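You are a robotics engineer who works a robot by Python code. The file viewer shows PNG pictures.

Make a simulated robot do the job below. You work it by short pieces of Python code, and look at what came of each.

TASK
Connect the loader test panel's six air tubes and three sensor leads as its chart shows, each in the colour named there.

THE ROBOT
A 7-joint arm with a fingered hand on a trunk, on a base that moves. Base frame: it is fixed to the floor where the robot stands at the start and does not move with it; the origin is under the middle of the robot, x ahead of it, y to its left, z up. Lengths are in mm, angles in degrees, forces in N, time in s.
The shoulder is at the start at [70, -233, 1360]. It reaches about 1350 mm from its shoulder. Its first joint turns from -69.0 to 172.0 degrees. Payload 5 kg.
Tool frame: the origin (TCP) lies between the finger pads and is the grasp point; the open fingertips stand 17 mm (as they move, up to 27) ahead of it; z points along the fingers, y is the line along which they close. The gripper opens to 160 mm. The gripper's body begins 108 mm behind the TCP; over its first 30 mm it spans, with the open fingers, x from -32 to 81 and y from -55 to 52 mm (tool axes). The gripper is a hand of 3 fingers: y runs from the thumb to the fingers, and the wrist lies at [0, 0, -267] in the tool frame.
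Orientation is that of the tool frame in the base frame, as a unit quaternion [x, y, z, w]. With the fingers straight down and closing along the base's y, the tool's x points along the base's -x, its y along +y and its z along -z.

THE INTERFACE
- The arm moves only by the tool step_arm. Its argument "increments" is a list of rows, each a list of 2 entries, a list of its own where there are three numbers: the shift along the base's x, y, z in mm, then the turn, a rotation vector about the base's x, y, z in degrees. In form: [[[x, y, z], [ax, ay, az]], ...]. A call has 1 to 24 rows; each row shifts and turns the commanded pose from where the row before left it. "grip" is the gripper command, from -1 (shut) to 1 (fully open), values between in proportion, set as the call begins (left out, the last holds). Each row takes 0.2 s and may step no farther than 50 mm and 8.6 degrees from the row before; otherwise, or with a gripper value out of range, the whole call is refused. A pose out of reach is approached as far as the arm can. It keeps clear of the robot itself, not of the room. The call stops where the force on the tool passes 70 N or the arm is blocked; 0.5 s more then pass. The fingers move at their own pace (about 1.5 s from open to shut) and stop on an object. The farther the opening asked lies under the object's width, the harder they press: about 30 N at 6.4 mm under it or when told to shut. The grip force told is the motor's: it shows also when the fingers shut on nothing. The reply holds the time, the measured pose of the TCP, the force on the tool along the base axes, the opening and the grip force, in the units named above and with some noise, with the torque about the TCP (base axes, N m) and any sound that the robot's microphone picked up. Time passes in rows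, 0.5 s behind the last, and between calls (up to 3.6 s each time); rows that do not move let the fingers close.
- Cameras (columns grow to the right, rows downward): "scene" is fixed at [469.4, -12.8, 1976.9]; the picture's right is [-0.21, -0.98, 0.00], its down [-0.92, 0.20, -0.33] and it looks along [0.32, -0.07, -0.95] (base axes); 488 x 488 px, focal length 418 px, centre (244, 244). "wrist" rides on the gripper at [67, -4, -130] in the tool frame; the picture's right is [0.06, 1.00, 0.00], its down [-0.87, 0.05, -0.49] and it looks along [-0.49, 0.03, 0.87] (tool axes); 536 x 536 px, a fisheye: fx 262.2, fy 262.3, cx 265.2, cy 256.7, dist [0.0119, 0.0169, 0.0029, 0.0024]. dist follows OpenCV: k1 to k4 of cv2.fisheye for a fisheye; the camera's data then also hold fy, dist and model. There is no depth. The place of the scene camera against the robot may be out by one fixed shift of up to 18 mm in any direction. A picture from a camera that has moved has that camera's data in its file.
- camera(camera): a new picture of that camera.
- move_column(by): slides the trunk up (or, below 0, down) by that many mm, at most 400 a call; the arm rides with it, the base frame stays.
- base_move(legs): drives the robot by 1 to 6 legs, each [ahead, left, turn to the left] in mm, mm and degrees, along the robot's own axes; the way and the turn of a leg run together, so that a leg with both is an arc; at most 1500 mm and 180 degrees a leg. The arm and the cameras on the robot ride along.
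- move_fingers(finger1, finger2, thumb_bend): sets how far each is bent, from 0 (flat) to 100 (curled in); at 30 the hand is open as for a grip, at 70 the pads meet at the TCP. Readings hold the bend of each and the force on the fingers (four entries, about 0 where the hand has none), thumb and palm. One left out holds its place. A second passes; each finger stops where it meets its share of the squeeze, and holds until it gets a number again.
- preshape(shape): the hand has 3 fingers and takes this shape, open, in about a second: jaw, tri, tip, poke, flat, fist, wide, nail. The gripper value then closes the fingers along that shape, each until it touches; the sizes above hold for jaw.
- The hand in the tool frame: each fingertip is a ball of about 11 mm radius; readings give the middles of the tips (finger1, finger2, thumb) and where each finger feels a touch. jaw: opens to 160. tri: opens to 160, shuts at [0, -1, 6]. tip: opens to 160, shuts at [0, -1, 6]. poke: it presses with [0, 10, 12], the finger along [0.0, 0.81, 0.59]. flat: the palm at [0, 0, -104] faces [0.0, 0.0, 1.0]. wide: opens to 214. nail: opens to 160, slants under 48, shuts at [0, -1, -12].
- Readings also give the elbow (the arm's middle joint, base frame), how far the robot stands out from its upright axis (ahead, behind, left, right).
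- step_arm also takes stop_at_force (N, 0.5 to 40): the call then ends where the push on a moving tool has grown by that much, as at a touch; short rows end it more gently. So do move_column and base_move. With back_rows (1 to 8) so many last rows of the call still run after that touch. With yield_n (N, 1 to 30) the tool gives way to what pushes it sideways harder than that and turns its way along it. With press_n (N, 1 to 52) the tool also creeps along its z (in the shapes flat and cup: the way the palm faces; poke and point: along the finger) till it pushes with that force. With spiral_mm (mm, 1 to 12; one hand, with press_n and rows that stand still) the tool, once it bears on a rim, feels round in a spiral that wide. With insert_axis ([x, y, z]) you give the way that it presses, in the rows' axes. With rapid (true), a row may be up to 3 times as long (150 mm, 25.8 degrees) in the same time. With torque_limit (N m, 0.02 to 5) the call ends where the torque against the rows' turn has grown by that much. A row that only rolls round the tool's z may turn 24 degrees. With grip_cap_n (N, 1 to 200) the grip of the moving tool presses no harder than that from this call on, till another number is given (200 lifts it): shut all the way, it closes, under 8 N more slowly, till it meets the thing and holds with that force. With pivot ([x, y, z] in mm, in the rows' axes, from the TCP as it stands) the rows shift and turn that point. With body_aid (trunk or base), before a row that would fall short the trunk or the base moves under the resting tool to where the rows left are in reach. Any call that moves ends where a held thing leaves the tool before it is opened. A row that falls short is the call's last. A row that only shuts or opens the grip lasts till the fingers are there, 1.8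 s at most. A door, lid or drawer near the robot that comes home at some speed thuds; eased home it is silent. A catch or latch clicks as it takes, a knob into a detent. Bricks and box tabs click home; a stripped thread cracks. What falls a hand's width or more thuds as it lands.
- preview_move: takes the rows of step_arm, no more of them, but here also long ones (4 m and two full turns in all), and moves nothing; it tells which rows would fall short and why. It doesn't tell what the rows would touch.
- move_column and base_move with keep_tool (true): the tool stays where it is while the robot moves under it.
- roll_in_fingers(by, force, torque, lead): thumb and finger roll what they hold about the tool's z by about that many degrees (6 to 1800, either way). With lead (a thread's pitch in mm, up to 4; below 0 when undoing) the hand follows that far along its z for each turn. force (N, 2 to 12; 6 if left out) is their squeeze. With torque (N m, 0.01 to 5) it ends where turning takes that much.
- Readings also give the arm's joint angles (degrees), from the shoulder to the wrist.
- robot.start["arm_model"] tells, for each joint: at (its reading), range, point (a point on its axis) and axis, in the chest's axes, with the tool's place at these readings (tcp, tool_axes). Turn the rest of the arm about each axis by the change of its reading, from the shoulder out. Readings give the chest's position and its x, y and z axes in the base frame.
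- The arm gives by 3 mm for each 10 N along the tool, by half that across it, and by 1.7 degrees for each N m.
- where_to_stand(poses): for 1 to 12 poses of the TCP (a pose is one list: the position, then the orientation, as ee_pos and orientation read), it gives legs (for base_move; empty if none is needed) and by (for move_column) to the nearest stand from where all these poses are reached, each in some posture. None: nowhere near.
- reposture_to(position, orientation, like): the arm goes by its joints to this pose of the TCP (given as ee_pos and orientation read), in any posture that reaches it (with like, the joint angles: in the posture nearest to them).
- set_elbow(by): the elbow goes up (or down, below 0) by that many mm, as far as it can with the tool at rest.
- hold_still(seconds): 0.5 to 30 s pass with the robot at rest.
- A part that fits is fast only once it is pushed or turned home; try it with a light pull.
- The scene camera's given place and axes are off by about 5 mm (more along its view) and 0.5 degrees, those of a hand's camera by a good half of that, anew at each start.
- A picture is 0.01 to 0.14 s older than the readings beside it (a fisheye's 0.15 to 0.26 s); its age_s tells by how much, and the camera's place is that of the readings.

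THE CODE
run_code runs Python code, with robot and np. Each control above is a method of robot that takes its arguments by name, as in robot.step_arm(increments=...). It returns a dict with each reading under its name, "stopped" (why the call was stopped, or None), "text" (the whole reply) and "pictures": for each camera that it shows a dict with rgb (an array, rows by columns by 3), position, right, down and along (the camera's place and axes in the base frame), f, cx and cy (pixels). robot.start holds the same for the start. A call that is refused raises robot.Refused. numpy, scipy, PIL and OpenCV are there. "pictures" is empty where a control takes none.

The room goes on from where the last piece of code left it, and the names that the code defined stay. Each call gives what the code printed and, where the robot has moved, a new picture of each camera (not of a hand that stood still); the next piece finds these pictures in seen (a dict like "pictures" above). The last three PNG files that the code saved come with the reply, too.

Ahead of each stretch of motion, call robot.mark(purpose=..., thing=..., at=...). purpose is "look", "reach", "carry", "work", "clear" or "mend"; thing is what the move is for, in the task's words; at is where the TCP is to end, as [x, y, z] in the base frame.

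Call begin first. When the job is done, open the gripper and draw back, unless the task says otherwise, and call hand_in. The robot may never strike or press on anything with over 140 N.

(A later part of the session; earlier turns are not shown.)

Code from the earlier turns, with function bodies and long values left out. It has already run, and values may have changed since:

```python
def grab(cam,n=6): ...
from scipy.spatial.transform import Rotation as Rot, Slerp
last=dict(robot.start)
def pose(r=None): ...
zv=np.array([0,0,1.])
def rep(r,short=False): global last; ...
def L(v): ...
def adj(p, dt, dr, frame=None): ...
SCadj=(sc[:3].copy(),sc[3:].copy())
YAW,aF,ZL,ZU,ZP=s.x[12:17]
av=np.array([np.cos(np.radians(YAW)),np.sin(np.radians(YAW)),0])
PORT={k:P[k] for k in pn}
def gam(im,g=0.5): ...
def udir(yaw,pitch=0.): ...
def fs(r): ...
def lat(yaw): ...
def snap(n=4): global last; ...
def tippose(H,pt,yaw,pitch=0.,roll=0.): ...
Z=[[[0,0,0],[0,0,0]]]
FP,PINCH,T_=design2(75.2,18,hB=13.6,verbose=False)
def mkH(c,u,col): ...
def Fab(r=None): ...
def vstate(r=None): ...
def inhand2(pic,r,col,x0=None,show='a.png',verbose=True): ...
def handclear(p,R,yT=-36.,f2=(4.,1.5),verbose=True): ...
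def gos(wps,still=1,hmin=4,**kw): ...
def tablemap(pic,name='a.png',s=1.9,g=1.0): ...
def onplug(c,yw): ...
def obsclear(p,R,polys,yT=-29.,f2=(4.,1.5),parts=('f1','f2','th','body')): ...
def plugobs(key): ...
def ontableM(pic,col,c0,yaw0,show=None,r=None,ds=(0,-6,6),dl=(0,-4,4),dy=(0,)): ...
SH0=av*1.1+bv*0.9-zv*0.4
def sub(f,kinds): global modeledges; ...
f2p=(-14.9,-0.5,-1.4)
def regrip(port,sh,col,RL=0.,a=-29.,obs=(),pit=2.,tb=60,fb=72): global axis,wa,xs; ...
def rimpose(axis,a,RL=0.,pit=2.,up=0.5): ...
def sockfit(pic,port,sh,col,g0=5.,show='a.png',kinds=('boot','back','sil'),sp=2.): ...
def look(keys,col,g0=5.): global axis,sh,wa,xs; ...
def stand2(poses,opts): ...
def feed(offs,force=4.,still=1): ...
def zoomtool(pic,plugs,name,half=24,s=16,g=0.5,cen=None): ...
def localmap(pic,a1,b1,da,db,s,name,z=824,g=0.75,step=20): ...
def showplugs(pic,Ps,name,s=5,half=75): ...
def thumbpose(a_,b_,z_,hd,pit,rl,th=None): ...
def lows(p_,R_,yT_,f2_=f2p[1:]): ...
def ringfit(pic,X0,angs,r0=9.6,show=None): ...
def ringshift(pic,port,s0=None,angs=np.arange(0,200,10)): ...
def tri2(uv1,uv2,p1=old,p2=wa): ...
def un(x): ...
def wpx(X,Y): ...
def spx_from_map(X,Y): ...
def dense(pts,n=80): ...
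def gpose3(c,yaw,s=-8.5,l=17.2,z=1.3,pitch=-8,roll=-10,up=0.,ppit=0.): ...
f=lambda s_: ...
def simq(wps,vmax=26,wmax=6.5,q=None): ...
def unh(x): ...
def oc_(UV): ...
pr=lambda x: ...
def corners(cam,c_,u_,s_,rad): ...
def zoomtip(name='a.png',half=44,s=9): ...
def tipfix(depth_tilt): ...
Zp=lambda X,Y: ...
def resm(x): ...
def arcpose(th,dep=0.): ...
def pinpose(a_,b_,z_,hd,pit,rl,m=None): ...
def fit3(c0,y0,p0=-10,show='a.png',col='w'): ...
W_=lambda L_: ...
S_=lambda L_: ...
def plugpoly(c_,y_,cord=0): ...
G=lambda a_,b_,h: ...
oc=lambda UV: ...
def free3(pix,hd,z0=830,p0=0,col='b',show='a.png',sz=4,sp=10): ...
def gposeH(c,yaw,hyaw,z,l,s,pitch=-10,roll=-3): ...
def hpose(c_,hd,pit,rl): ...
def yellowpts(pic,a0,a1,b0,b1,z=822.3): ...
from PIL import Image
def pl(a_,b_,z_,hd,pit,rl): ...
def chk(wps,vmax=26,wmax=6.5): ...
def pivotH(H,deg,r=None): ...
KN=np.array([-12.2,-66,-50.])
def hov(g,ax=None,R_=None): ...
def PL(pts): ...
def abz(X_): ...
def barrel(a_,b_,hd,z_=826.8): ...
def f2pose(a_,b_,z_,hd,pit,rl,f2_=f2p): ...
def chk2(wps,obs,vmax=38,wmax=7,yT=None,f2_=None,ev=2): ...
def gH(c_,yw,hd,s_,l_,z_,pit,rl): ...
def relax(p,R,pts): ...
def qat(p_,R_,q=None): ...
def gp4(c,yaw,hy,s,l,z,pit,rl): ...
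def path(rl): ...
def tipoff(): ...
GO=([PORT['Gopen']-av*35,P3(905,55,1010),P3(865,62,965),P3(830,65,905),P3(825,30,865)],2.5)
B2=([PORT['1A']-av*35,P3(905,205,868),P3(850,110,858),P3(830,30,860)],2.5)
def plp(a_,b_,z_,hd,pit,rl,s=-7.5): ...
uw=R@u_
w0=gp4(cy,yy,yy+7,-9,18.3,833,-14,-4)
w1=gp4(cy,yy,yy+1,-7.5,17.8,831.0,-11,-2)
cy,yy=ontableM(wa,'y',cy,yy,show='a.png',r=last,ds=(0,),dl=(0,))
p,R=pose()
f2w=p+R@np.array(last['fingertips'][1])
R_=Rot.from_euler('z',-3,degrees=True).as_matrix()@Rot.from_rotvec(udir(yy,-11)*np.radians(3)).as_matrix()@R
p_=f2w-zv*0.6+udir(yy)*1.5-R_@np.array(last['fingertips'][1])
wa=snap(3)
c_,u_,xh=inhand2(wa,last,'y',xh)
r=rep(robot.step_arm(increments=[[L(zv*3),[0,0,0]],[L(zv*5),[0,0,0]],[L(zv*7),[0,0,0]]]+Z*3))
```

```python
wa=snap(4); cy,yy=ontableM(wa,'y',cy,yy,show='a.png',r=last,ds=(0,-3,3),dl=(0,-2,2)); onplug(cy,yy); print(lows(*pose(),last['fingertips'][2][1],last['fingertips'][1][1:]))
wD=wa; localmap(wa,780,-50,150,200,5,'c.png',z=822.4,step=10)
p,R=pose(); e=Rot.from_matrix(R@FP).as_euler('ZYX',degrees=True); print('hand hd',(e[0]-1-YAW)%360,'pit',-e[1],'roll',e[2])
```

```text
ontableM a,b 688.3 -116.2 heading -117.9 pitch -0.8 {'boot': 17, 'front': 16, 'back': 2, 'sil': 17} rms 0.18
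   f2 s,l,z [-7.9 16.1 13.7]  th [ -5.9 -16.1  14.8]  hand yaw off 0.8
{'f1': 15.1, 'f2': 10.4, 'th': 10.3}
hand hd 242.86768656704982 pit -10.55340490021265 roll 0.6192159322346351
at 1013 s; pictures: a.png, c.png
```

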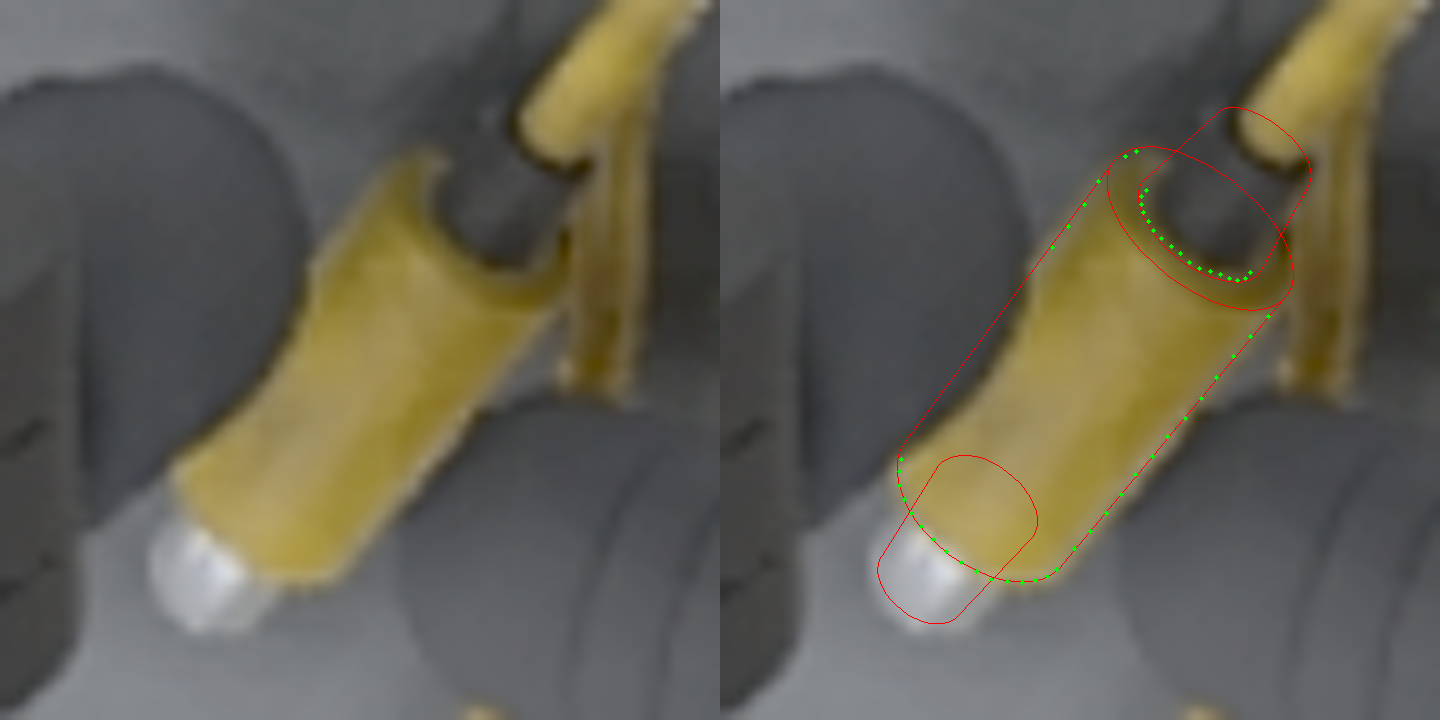

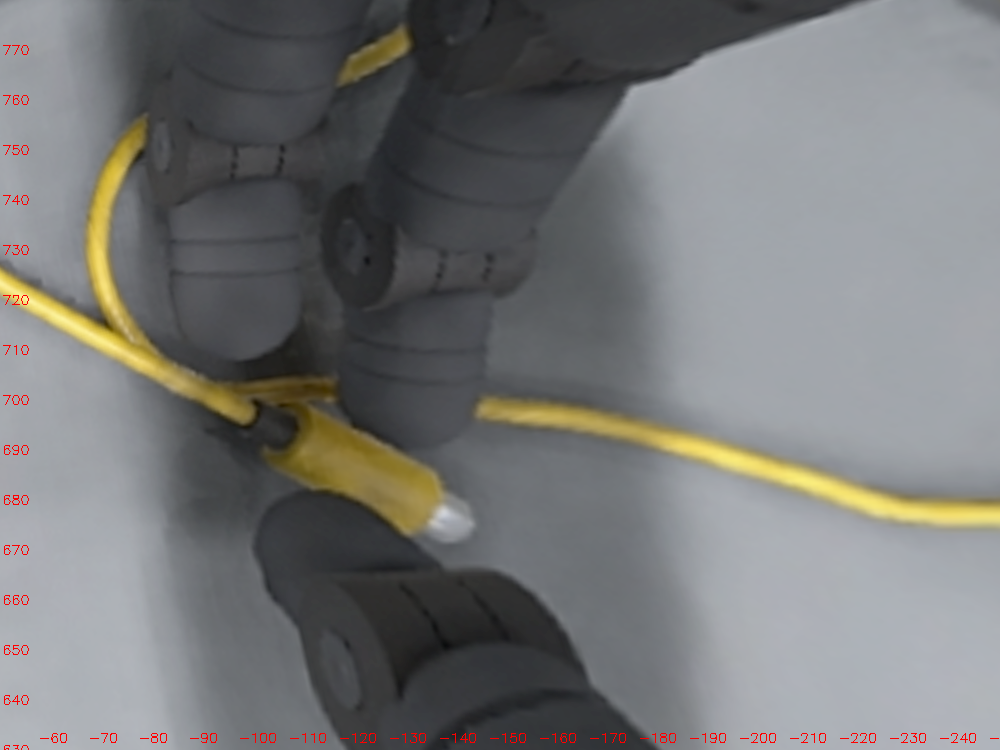

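```python
r=rep(robot.move_fingers(thumb_bend=59.5,finger2=75.2)); fs(r)
wps=[gp4(cy,yy,yy,-6,18.6,838,-12,-1),gp4(cy,yy,yy,-5,17.5,834.6,-12.5,-1),gp4(cy,yy,yy,-5,8,834.6,-12.5,-1),gp4(cy,yy,yy,-5.5,-6,834.2,-12.5,-1)]
r=gos(wps,still=2,vmax=8,wmax=4,stop_at_force=3); fs(r); Fab(r)
wa=snap(4); cy,yy=ontableM(wa,'y',cy-lat(yy)*22,yy,show='a.png',r=last,ds=(0,-4,4),dl=(0,-4,4),dy=(0,-12,12)); onplug(cy,yy)
localmap(wa,780,-30,150,200,5,'c.png',z=822.4,step=10)
```

```text
ee_pos [682.4, -204.6, 839.6] | contact_force [-0.7, -0.5, -1.0] | moment [0.01, -0.03, 0.02] | opening 39.6 | grip_force 0.0 | joint angles [24.9, 16.2, 17.3, 68.6, 17.5, -112.1, -13.4] | elbow [223.9, -172.4, 1075.2]  
     ['mean force: [-0.03, -0.09, -0.13]']
   tips [[14.7, 16.0, -8.6], [-14.4, -0.1, -1.1], [-0.3, -34.3, 5.4]] [72.0, 75.0, 59.0] ff [0.0, 0.1, 0.0, 0.0, 0.0, 0.1] dist 37.6
sim end q [  24.   14.   20.   70.   18. -112.  -15.] min margin 3 min clear 140 rows 6
   hand clear start 150 min 145 end 168
ee_pos [663.1, -193.4, 832.9] | contact_force [-0.3, 0.1, -0.6] | moment [0.01, -0.01, 0.01] | opening 39.6 | grip_force 0.1 | joint angles [23.3, 14.5, 19.2, 71.1, 17.7, -113.0, -14.2] | elbow [210.9, -163.5, 1062.6]  
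     ['mean force: [0.13, -0.16, -0.03]', "joints allow a turn about the tool's z of: [200.0, -200.0]"]
   tips [[14.7, 16.0, -8.6], [-14.4, -0.1, -1.1], [-0.3, -34.3, 5.4]] [72.0, 75.0, 59.0] ff [0.0, 0.1, 0.1, 0.1, 0.0, 0.1] dist 37.6
   F mean a,b,z [ 0.2 -0.1 -0. ] now [-0.3  0.1 -0.6]
ontableM a,b 668.9 -103.3 heading -131.5 pitch -1.6 {'boot': 15, 'front': 13, 'back': 1, 'sil': 24} rms 0.23
   f2 s,l,z [-7.1 16.5  7.6]  th [  7.5 -18.   10.1]  hand yaw off 13.9
at 1016 s; pictures: scene, wrist, a.png, c.png
```

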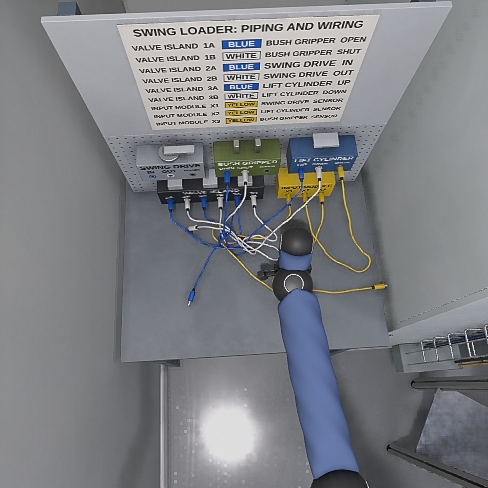

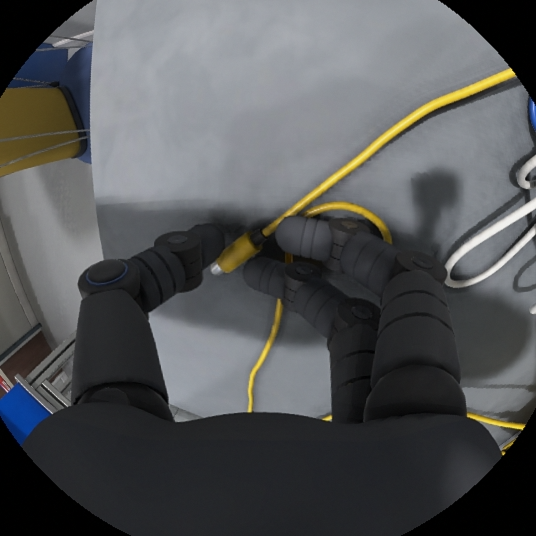

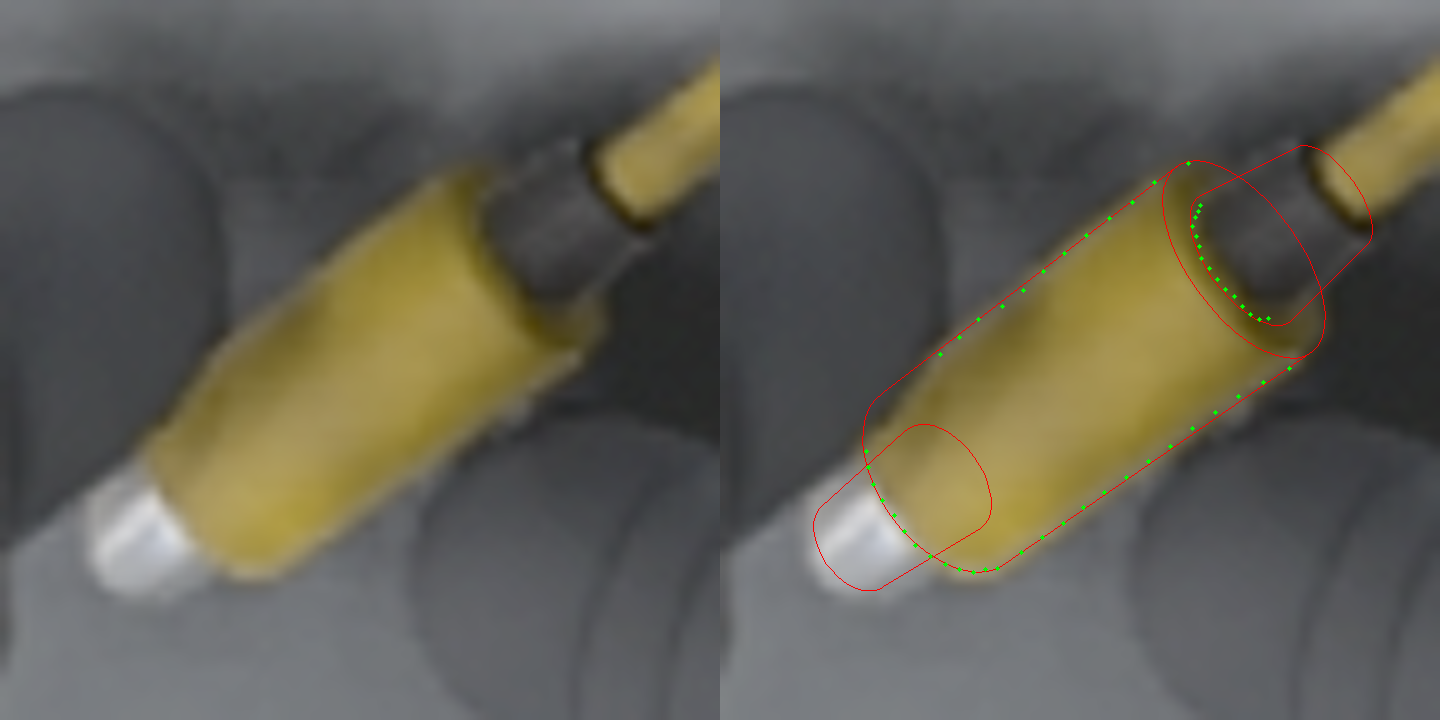

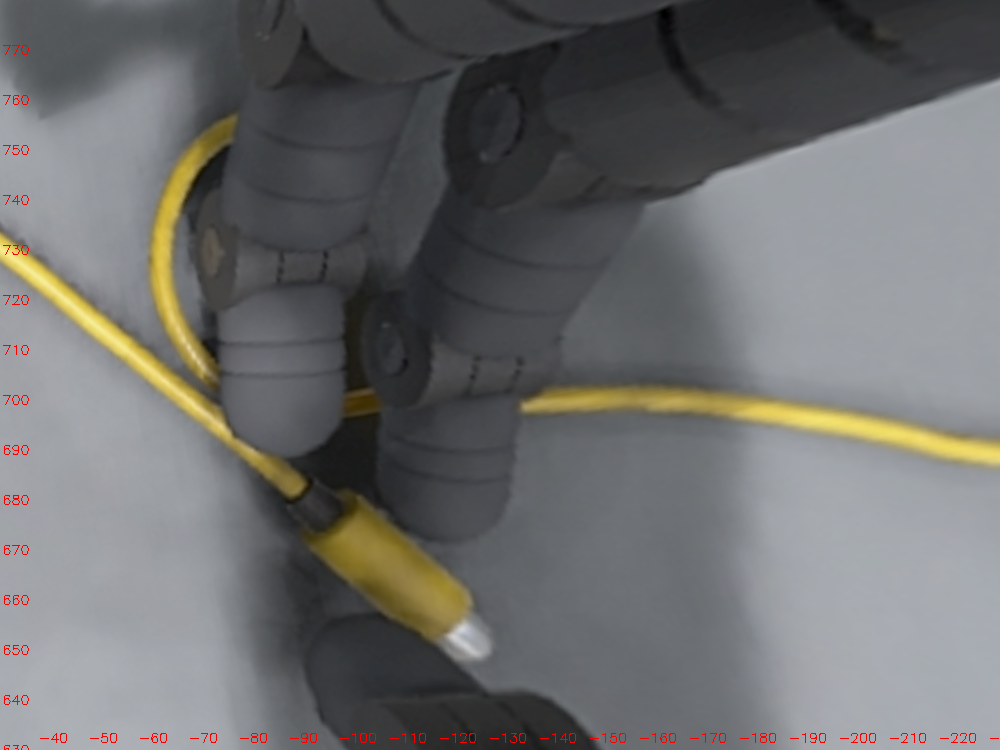

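```python
Y3=(PL([(775,-130,822.5),(762,-105,822.5),(757,-80,822.5),(748,-67,822.5),(730,-62,823),(712,-66,823),(701,-78,823),(699,-100,822.5),(699.5,-135,822.5),(700,-160,822.5),(694,-205,822.5)]),2.4)
w0=gp4(cy,yy,yy+6,-7.5,17.6,833.5,-10,-1.5); w1=gp4(cy,yy,yy,-7.2,17.4,830.4,-7,-2)
print(lows(*w1,-34.3),[obsclear(*w1,[Y3],-34.3,f2p[1:],parts=(k,)) for k in ('f1','f2','th')],qat(*w1)[0].round())
r=gos([w0,w1],still=3,vmax=5,wmax=4.5); fs(r); Fab(r)
wa=snap(4); cy,yy=ontableM(wa,'y',cy,yy,show='a.png',r=last,ds=(0,),dl=(0,)); onplug(cy,yy); print(lows(*pose(),last['fingertips'][2][1],last['fingertips'][1][1:]))
```

```text
{'f1': 1.0, 'f2': 0.4, 'th': 3.1} [[0.6], [-0.7], [32.1]] [  26.   16.   17.   64.   23. -114.   -5.]
sim end q [  26.   16.   17.   64.   23. -114.   -5.] min margin 1 min clear 142 rows 6
   hand clear start 167 min 146 end 146
ee_pos [668.3, -193.3, 828.0] | contact_force [0.5, 1.2, 3.1] | moment [-0.04, 0.0, 0.02] | opening 39.6 | grip_force 0.0 | joint angles [25.6, 15.9, 17.4, 65.9, 22.9, -114.5, -4.8] | elbow [230.6, -167.5, 1073.1]  
     ['mean force: [0.91, 0.44, 2.57]', "joints allow a turn about the tool's z of: [180.0, -210.0]"]
   tips [[14.9, 16.0, -10.4], [-15.2, -1.0, -2.3], [-0.3, -34.3, 5.4]] [72.0, 75.0, 59.0] ff [0.0, 0.0, 0.0, 0.0, 0.1, 0.0] dist 37.3
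   F mean a,b,z [0.8 0.6 2.6] now [0.3 1.3 3.1]
ontableM a,b 668.6 -103.4 heading -132.6 pitch -1.4 {'boot': 16, 'front': 17, 'back': 2, 'sil': 26} rms 0.30
   f2 s,l,z [-7.4 17.4  4.5]  th [ -1.8 -19.4   6.8]  hand yaw off 1.1
{'f1': 1.5, 'f2': 1.5, 'th': 3.2}
at 1018 s; pictures: scene, wrist, a.png
```

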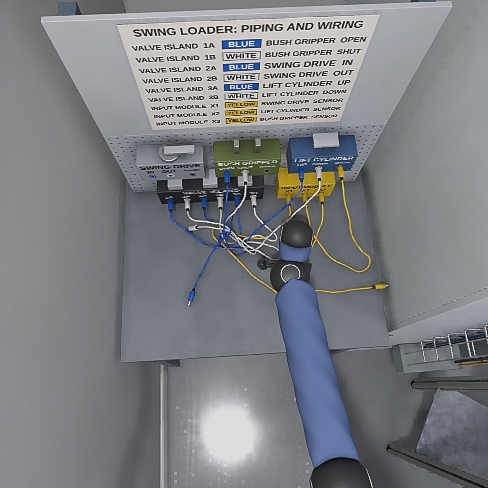

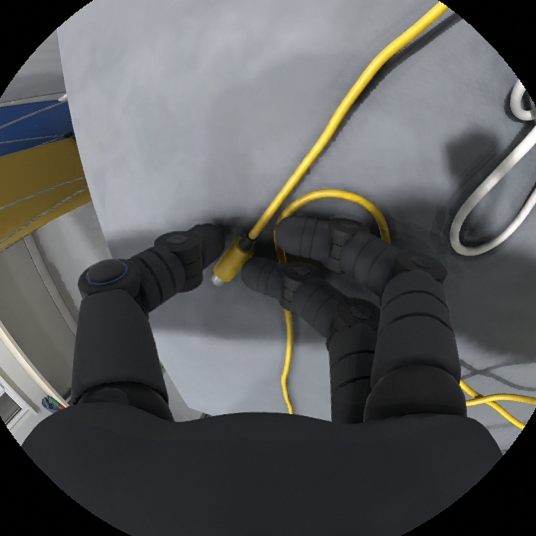

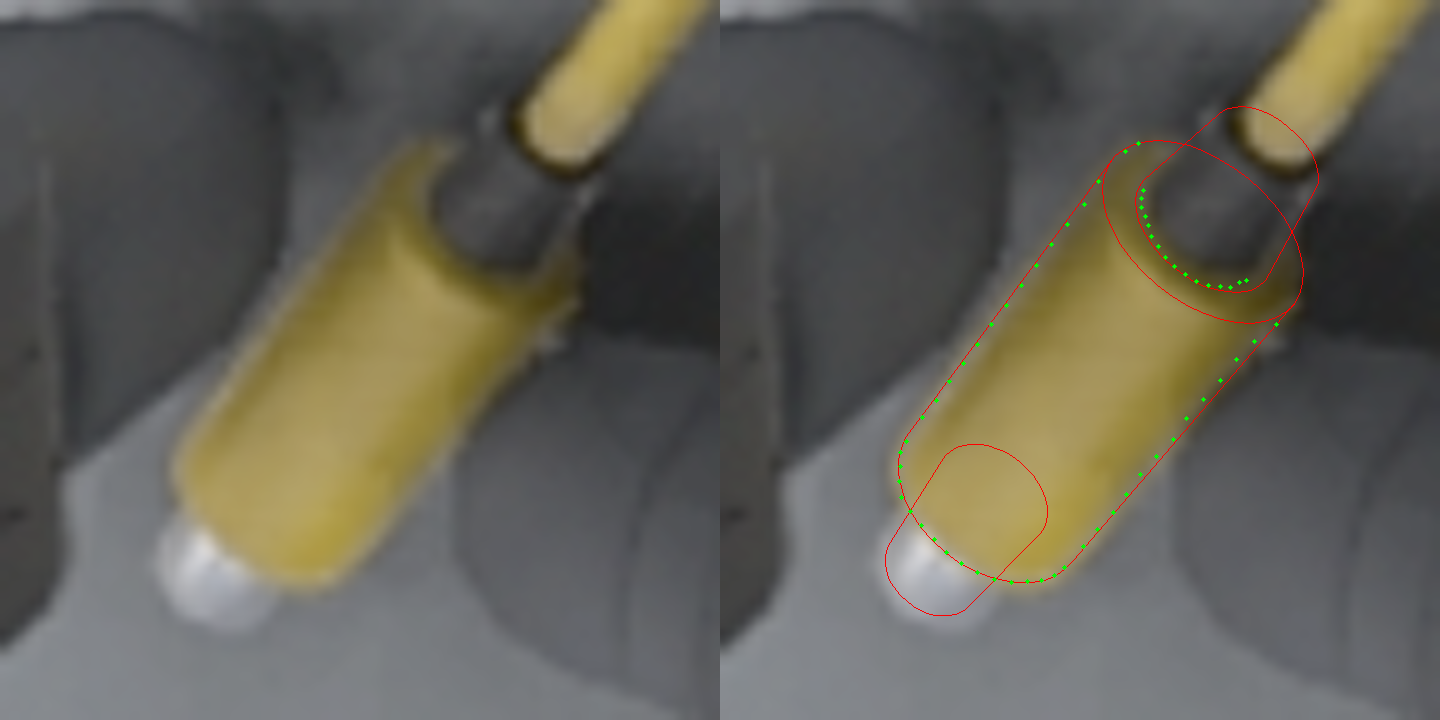

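```python
r=rep(robot.move_fingers(thumb_bend=63,finger2=76)); fs(r); Fab(r); vstate()
r=rep(robot.move_fingers(thumb_bend=65.5,finger2=80)); fs(r); Fab(r); vstate()
robot.mark(purpose='carry',thing='free end of the yellow lead from X1',at=L(PORT['SS']-av*30))
r=rep(robot.step_arm(increments=[[L(zv*3),[0,0,0]],[L(zv*4+udir(yy)*2),[0,0,0]]]+Z*3)); fs(r); Fab(r); vstate()
wa=snap(4); c_,u_,xh=inhand2(wa,last,'y')
sc=adj(grab('scene',4),*SCadj); tablemap(sc,'b.png')
```

```text
ee_pos [666.9, -194.2, 829.1] | contact_force [-1.9, 1.4, 6.0] | moment [-0.02, 0.08, 0.0] | opening 31.1 | grip_force 8.7 | joint angles [25.7, 15.9, 17.4, 65.8, 22.8, -114.7, -4.8] | elbow [233.7, -168.7, 1077.2]  
     ['mean force: [-0.55, 0.55, 3.83]', 'touch: [-, [-9.4, -4.5, 7.0], [-2.4, -18.6, 8.6]]']
   tips [[14.9, 16.0, -10.4], [-14.8, 1.0, -2.4], [-0.2, -24.7, 4.9]] [72.0, 75.0, 64.0] ff [0.0, 7.3, 0.0, 0.0, 10.4, 0.1] dist 30.4
   F mean a,b,z [-0.6  0.5  3.8] now [-2.1  1.1  6. ]
   dist 30.4  f2 touch offset [ 5.4 -5.5  9.4] 12.2  thumb offset [-2.2  6.1  3.7]
ee_pos [667.0, -193.5, 831.2] | contact_force [-3.8, 1.5, 9.4] | moment [0.09, 0.23, 0.0] | opening 29.9 | grip_force 16.9 | joint angles [25.9, 16.0, 17.5, 65.5, 22.8, -115.0, -4.9] | elbow [232.6, -167.6, 1078.1]  
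     ['mean force: [-1.1, 0.36, 7.45]', 'touch: [-, [-9.3, -3.1, 8.9], [0.5, -19.5, 12.4]]']
   tips [[14.9, 16.0, -10.4], [-14.7, 2.7, -1.2], [0.5, -22.3, 5.7]] [72.0, 74.0, 66.0] ff [0.0, 13.0, 0.1, 0.1, 21.0, 0.0] dist 30.1
   F mean a,b,z [-1.1  0.2  7.4] now [-4.   0.9  9.4]
   dist 30.1  f2 touch offset [ 5.4 -5.8 10.1] 12.8  thumb offset [0.  2.8 6.7]
ee_pos [664.7, -195.2, 834.5] | contact_force [0.5, 0.7, 0.2] | moment [-0.01, 0.0, 0.02] | opening 27.7 | grip_force 13.7 | joint angles [25.3, 16.1, 17.3, 67.0, 22.8, -115.4, -4.8] | elbow [226.8, -168.8, 1074.9]  
     ['mean force: [0.25, -0.02, 0.46]', 'touch: [-, [-8.9, -1.1, 7.7], [-5.2, -13.2, 6.9]]', "joints allow a turn about the tool's z of: [180.0, -200.0]"]
   tips [[14.5, 17.3, -8.7], [-15.0, 4.1, -0.5], [-0.9, -19.9, 5.9]] [71.0, 74.0, 67.0] ff [0.0, 13.7, 0.0, 0.0, 13.7, 0.1] dist 28.6
   F mean a,b,z [0.3 0.  0.5] now [0.4 0.8 0.2]
   dist 28.6  f2 touch offset [ 6.1 -5.2  8.2] 11.5  thumb offset [-4.3  6.7  1. ]
inhand c [-13.03  -9.93   9.41] phi,tilt [33.23 12.36] sd [1.03 0.15 1.62 0.45 1.07] dT 15.2 d2 15.3 dM 1.2 s_T -19.1 s_2 -21.8 tip [-33.29 -23.21  14.72] {'boot': 15, 'front': 13, 'back': 2, 'sil': 6} rms 0.23
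at 1021 s; pictures: scene, wrist, a.png, b.png
```

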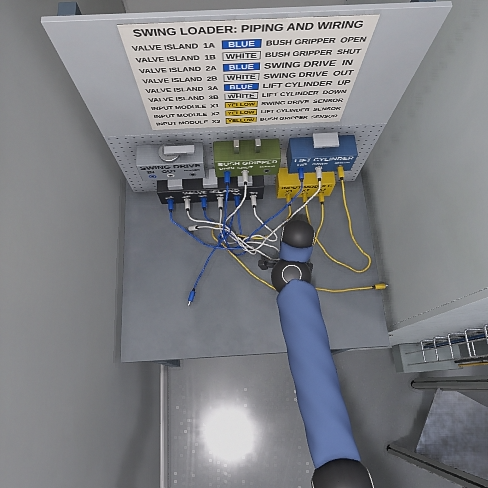

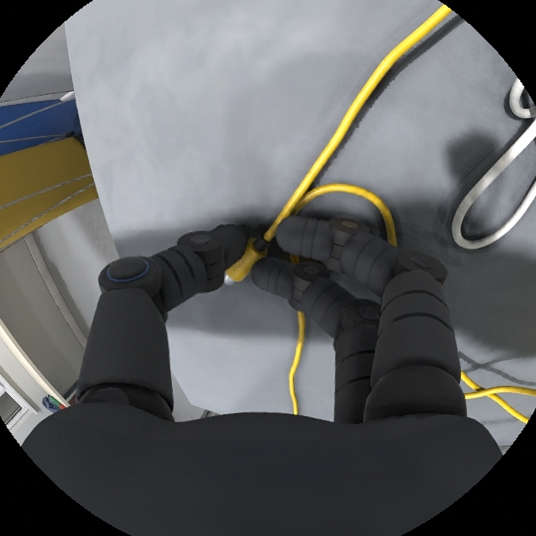

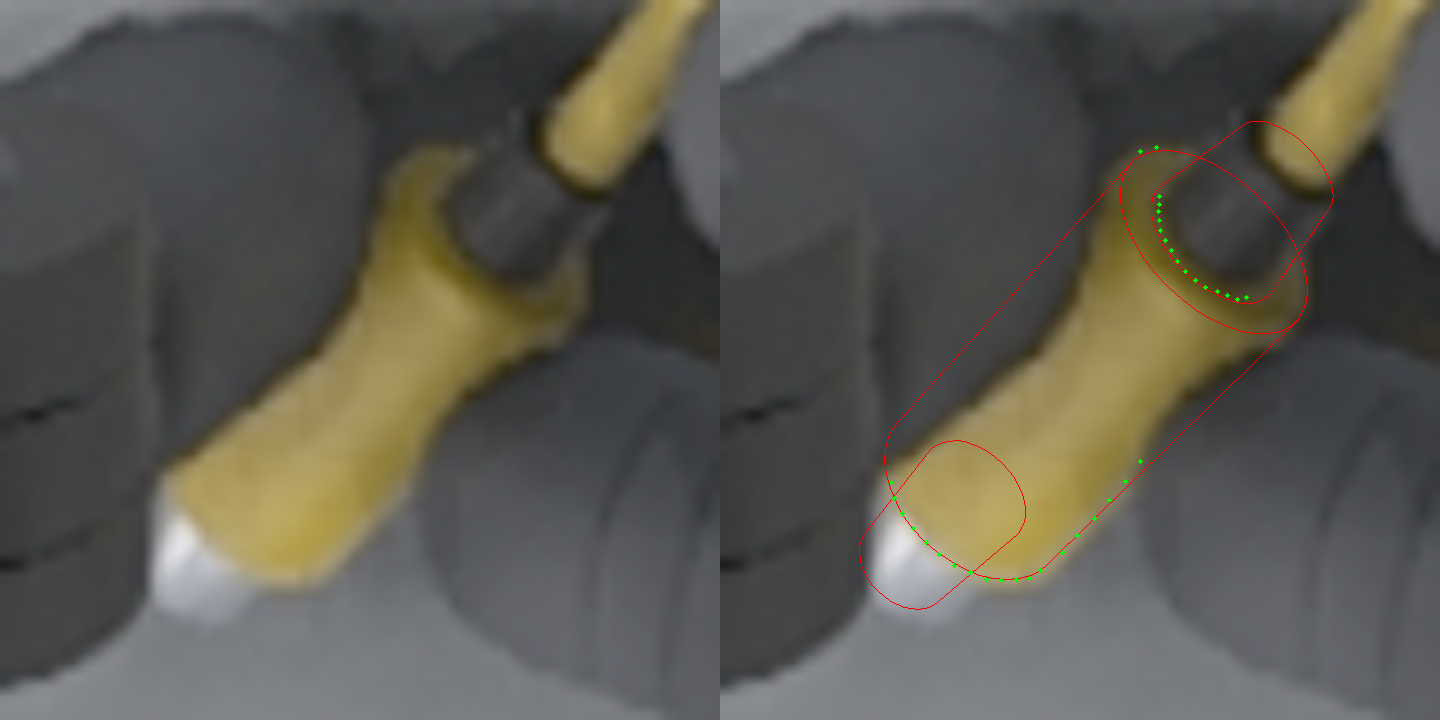

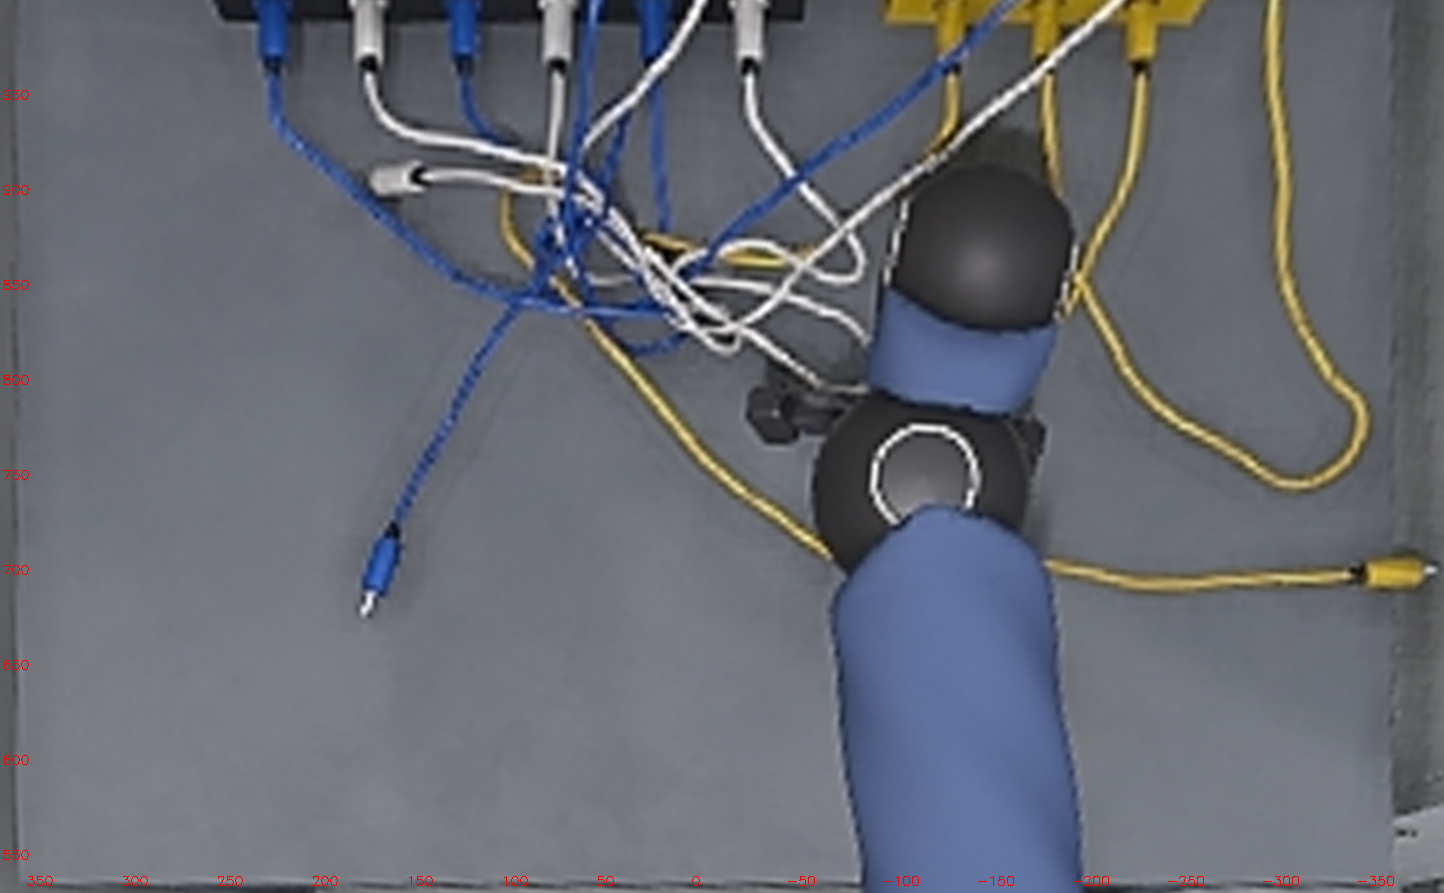

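```python
H=mkH(c_,u_,'y'); p,R=pose(); Fw=R@H['F']; e=Rot.from_matrix(Fw).as_euler('ZYX',degrees=True); print('now',abz(p+R@H['c']),'hd',e[0]-YAW,'pit',-e[1],'roll',e[2])
wps=[pl(655,-120,840,228,-3,8),pl(622,-158,845,229,-4,17)]
chk2(wps,[],vmax=14,wmax=5,ev=2)
r=gos(wps,still=3,vmax=14,wmax=5,stop_at_force=4); fs(r); Fab(r); vstate()
wa=snap(4); c_,u_,xh=inhand2(wa,last,'y',xh)
sc=adj(grab('scene',4),*SCadj); tablemap(sc,'b.png')
```

```text
now [ 672.3 -106.3  828.4] hd -135.2785863940816 pit -0.5184508825919363 roll -2.927397898509505
0 [687. -95. 834.] q [  26.   16.   18.   66.   23. -115.   -5.] hc 149.7 []
2 [ 676. -102.  843.] q [  21.   16.   15.   74.   23. -113.   -4.] hc 185.6 []
4 [ 660. -114.  848.] q [  16.   17.   12.   81.   24. -111.   -2.] hc 223.6 []
6 [ 644. -133.  852.] q [  12.   19.   11.   87.   25. -109.   -0.] hc 213.0 []
8 [ 634. -145.  852.] q [  10.   20.   10.   89.   25. -108.    1.] hc 204.4 []
sim end q [  10.   20.   10.   89.   25. -108.    1.] min margin 0 min clear 145 rows 8
   hand clear start 150 min 162 end 204
ee_pos [606.4, -237.7, 853.5] | contact_force [-0.2, -0.3, -0.5] | moment [0.0, -0.01, -0.01] | opening 27.8 | grip_force 14.0 | joint angles [9.7, 19.8, 9.7, 89.9, 24.9, -108.7, 1.4] | elbow [114.4, -249.3, 1032.6]  
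     ['mean force: [0.29, 0.22, 0.22]', 'touch: [-, [-9.2, -1.1, 7.9], [-4.7, -12.8, 6.6]]', "joints allow a turn about the tool's z of: [190.0, -230.0]"]
   tips [[14.5, 17.3, -8.7], [-15.0, 4.1, -0.5], [0.5, -19.6, 5.3]] [71.0, 74.0, 67.0] ff [0.0, 14.0, 0.0, 0.0, 13.9, 0.0] dist 28.9
   F mean a,b,z [0.3 0.3 0.2] now [-0.2 -0.3 -0.5]
   dist 28.9  f2 touch offset [ 5.8 -5.2  8.4] 11.5  thumb offset [-5.2  6.8  1.3]
inhand c [-12.89  -9.73   9.23] phi,tilt [32.88 11.69] sd [0.6  0.1  0.95 0.4  0.73] dT 15.8 d2 15.3 dM 1.1 s_T -20.4 s_2 -21.4 tip [-33.29 -22.91  14.25] {'boot': 16, 'front': 14, 'back': 5, 'sil': 5} rms 0.15
at 1025 s; pictures: scene, wrist, a.png, b.png
```

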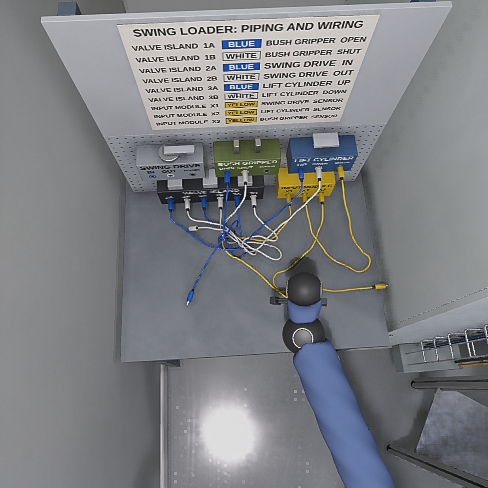

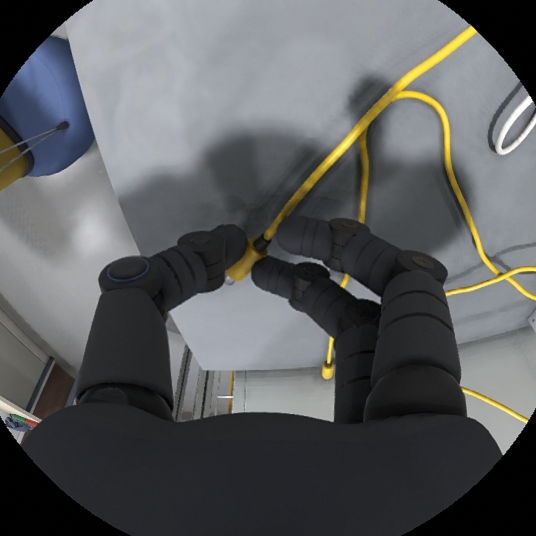

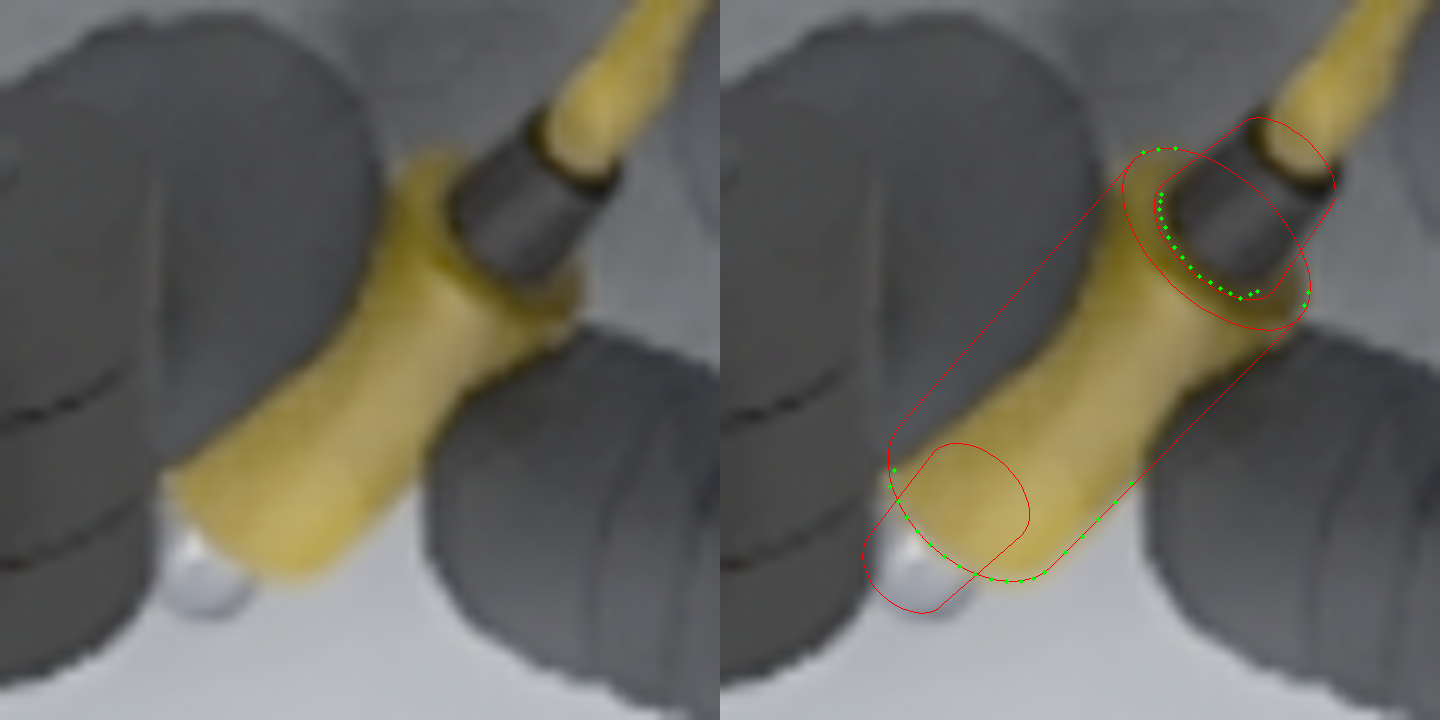

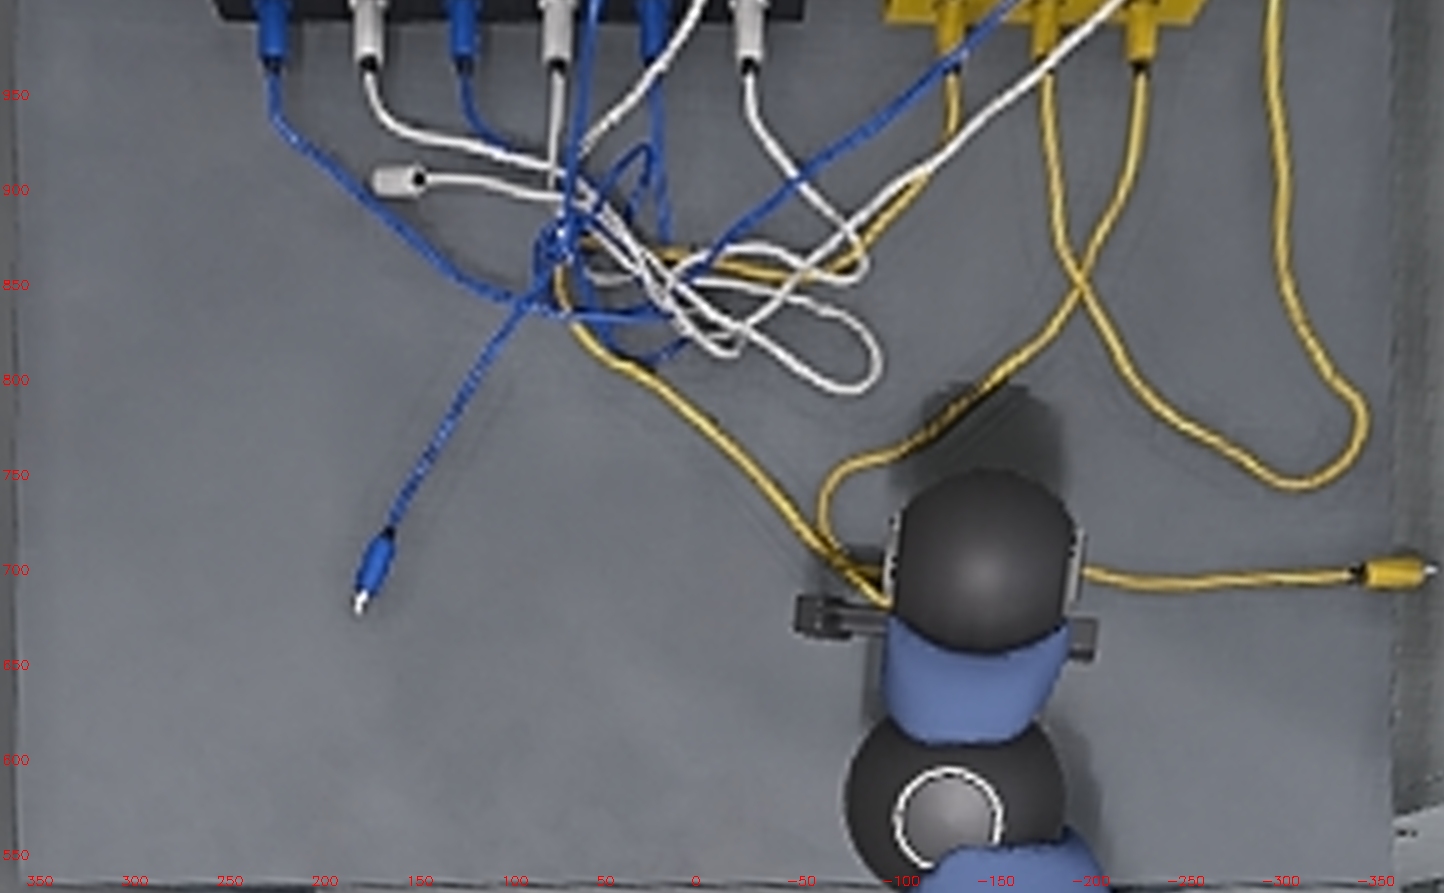

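```python
H=mkH(c_,u_,'y'); key='SS'; port=PORT[key]; col='y'; sh=SH0.copy(); axis=port+sh
H2=pivotH(H,7); RL=24
R2=tippose(H2,port,YAW,0,RL)[1]
obs=list(plugobs('Gopen'))+[GO,B2]
def path(): return [pl(650,-120,905,250,8,24),pl(695,-30,972,285,16,24),pl(760,70,1010,325,17,24),pl(855,130,1020,352,11,24),hov(24)]
wps=path(); chk2(wps,obs,vmax=30,wmax=6.5,ev=3)
pg,Rg=tippose(H2,axis+av*11,YAW,0,RL); print(handclear(pg,Rg,-20,(4.1,-0.5)),obsclear(pg,Rg,obs,-34,(4.1,-0.5)),'KN %.1f'%((axis-(pg+Rg@KN))@av))
```

```text
0 [ 635. -145.  852.] q [  10.   19.   10.   89.   25. -108.    1.] hc 204.3 [294.5, 287.9, 186.4, 190.2]
3 [ 648. -121.  888.] q [  11.   25.   -0.   91.   20. -110.    1.] hc 240.1 [267.8, 261.4, 155.9, 160.9]
6 [664. -83. 926.] q [  14.   28.   -8.   94.   13. -111.   -2.] hc 242.7 [232.4, 225.4, 135.9, 144.3]
9 [681. -35. 960.] q [  17.   29.  -12.   96.    6. -109.  -10.] hc 242.1 [215.8, 208.0, 128.1, 155.3]
12 [700.  11. 984.] q [  18.   28.  -12.   98.    0. -104.  -21.] hc 216.3 [206.3, 198.3, 136.2, 164.7]
15 [ 723.   55. 1002.] q [ 18.  24.  -8.  99.  -7. -97. -35.] hc 208.7 [196.9, 188.9, 120.5, 162.7]
18 [ 760.   94. 1014.] q [ 21.  16.   3.  96. -17. -91. -52.] hc 190.4 [164.6, 157.0, 94.2, 153.3]
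21 [ 824.  130. 1022.] q [ 30.   8.  17.  84. -29. -88. -71.] hc 127.4 [108.6, 101.2, 63.7, 143.6]
24 [ 898.  141. 1024.] q [ 41.   9.  21.  66. -33. -86. -79.] hc 47.4 [41.0, 38.0, 38.3, 148.0]
25 [ 909.  142. 1024.] q [ 42.  10.  21.  64. -33. -85. -79.] hc 35.7 [35.3, 34.1, 35.9, 150.2]
   hand clear {'f1': 43.9, 'f2': 9.4, 'th': 0.8, 'body': 36.3}
0.8 [25.0, 30.0, 34.7, 160.3] KN 5.4
at 1025 s; pictures: none, as the robot has not moved
```

```python
r=gos(wps[:3],still=2,vmax=28,wmax=6.5); fs(r); Fab(r); vstate()
wa=snap(4); c_,u_,xh=inhand2(wa,last,'y',xh)
Image.fromarray(gam(wa['rgb'],0.8)).resize((1072,1072),Image.LANCZOS).save('b.png')
```

```text
sim end q [ 19.  20.  -2.  98. -13. -92. -45.] min margin 4 min clear 198 rows 18
   hand clear start 204 min 202 end 202
ee_pos [747.5, -28.8, 1011.8] | contact_force [-0.1, 0.0, 0.1] | moment [0.01, 0.0, 0.04] | opening 27.3 | grip_force 14.4 | joint angles [18.7, 19.9, -2.4, 98.7, -13.6, -92.4, -44.1] | elbow [183.5, -214.0, 1057.9]  
     ['mean force: [0.23, 0.14, -0.21]', 'touch: [-, [-10.0, 0.1, 9.1], [-5.0, -12.1, 7.3]]', "joints allow a turn about the tool's z of: [290.0, -180.0]"]
   tips [[14.5, 17.3, -8.7], [-15.2, 4.9, -2.0], [0.5, -19.6, 5.3]] [71.0, 73.0, 67.0] ff [0.1, 15.1, 0.1, 0.0, 14.0, 0.0] dist 30.0
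   F mean a,b,z [ 0.2  0.2 -0.2] now [-0.1 -0.   0.1]
   dist 30.0  f2 touch offset [ 5.2 -4.8 11.1] 13.2  thumb offset [-5.5  7.5  2. ]
inhand c [-12.79  -9.3    9.04] phi,tilt [32.47 10.85] sd [0.66 0.11 1.05 0.43 0.83] dT 16.0 d2 16.5 dM 0.4 s_T -20.1 s_2 -21.4 tip [-33.34 -22.38  13.71] {'boot': 16, 'front': 14, 'back': 3, 'sil': 8} rms 0.34
at 1030 s; pictures: scene, wrist, a.png, b.png
```

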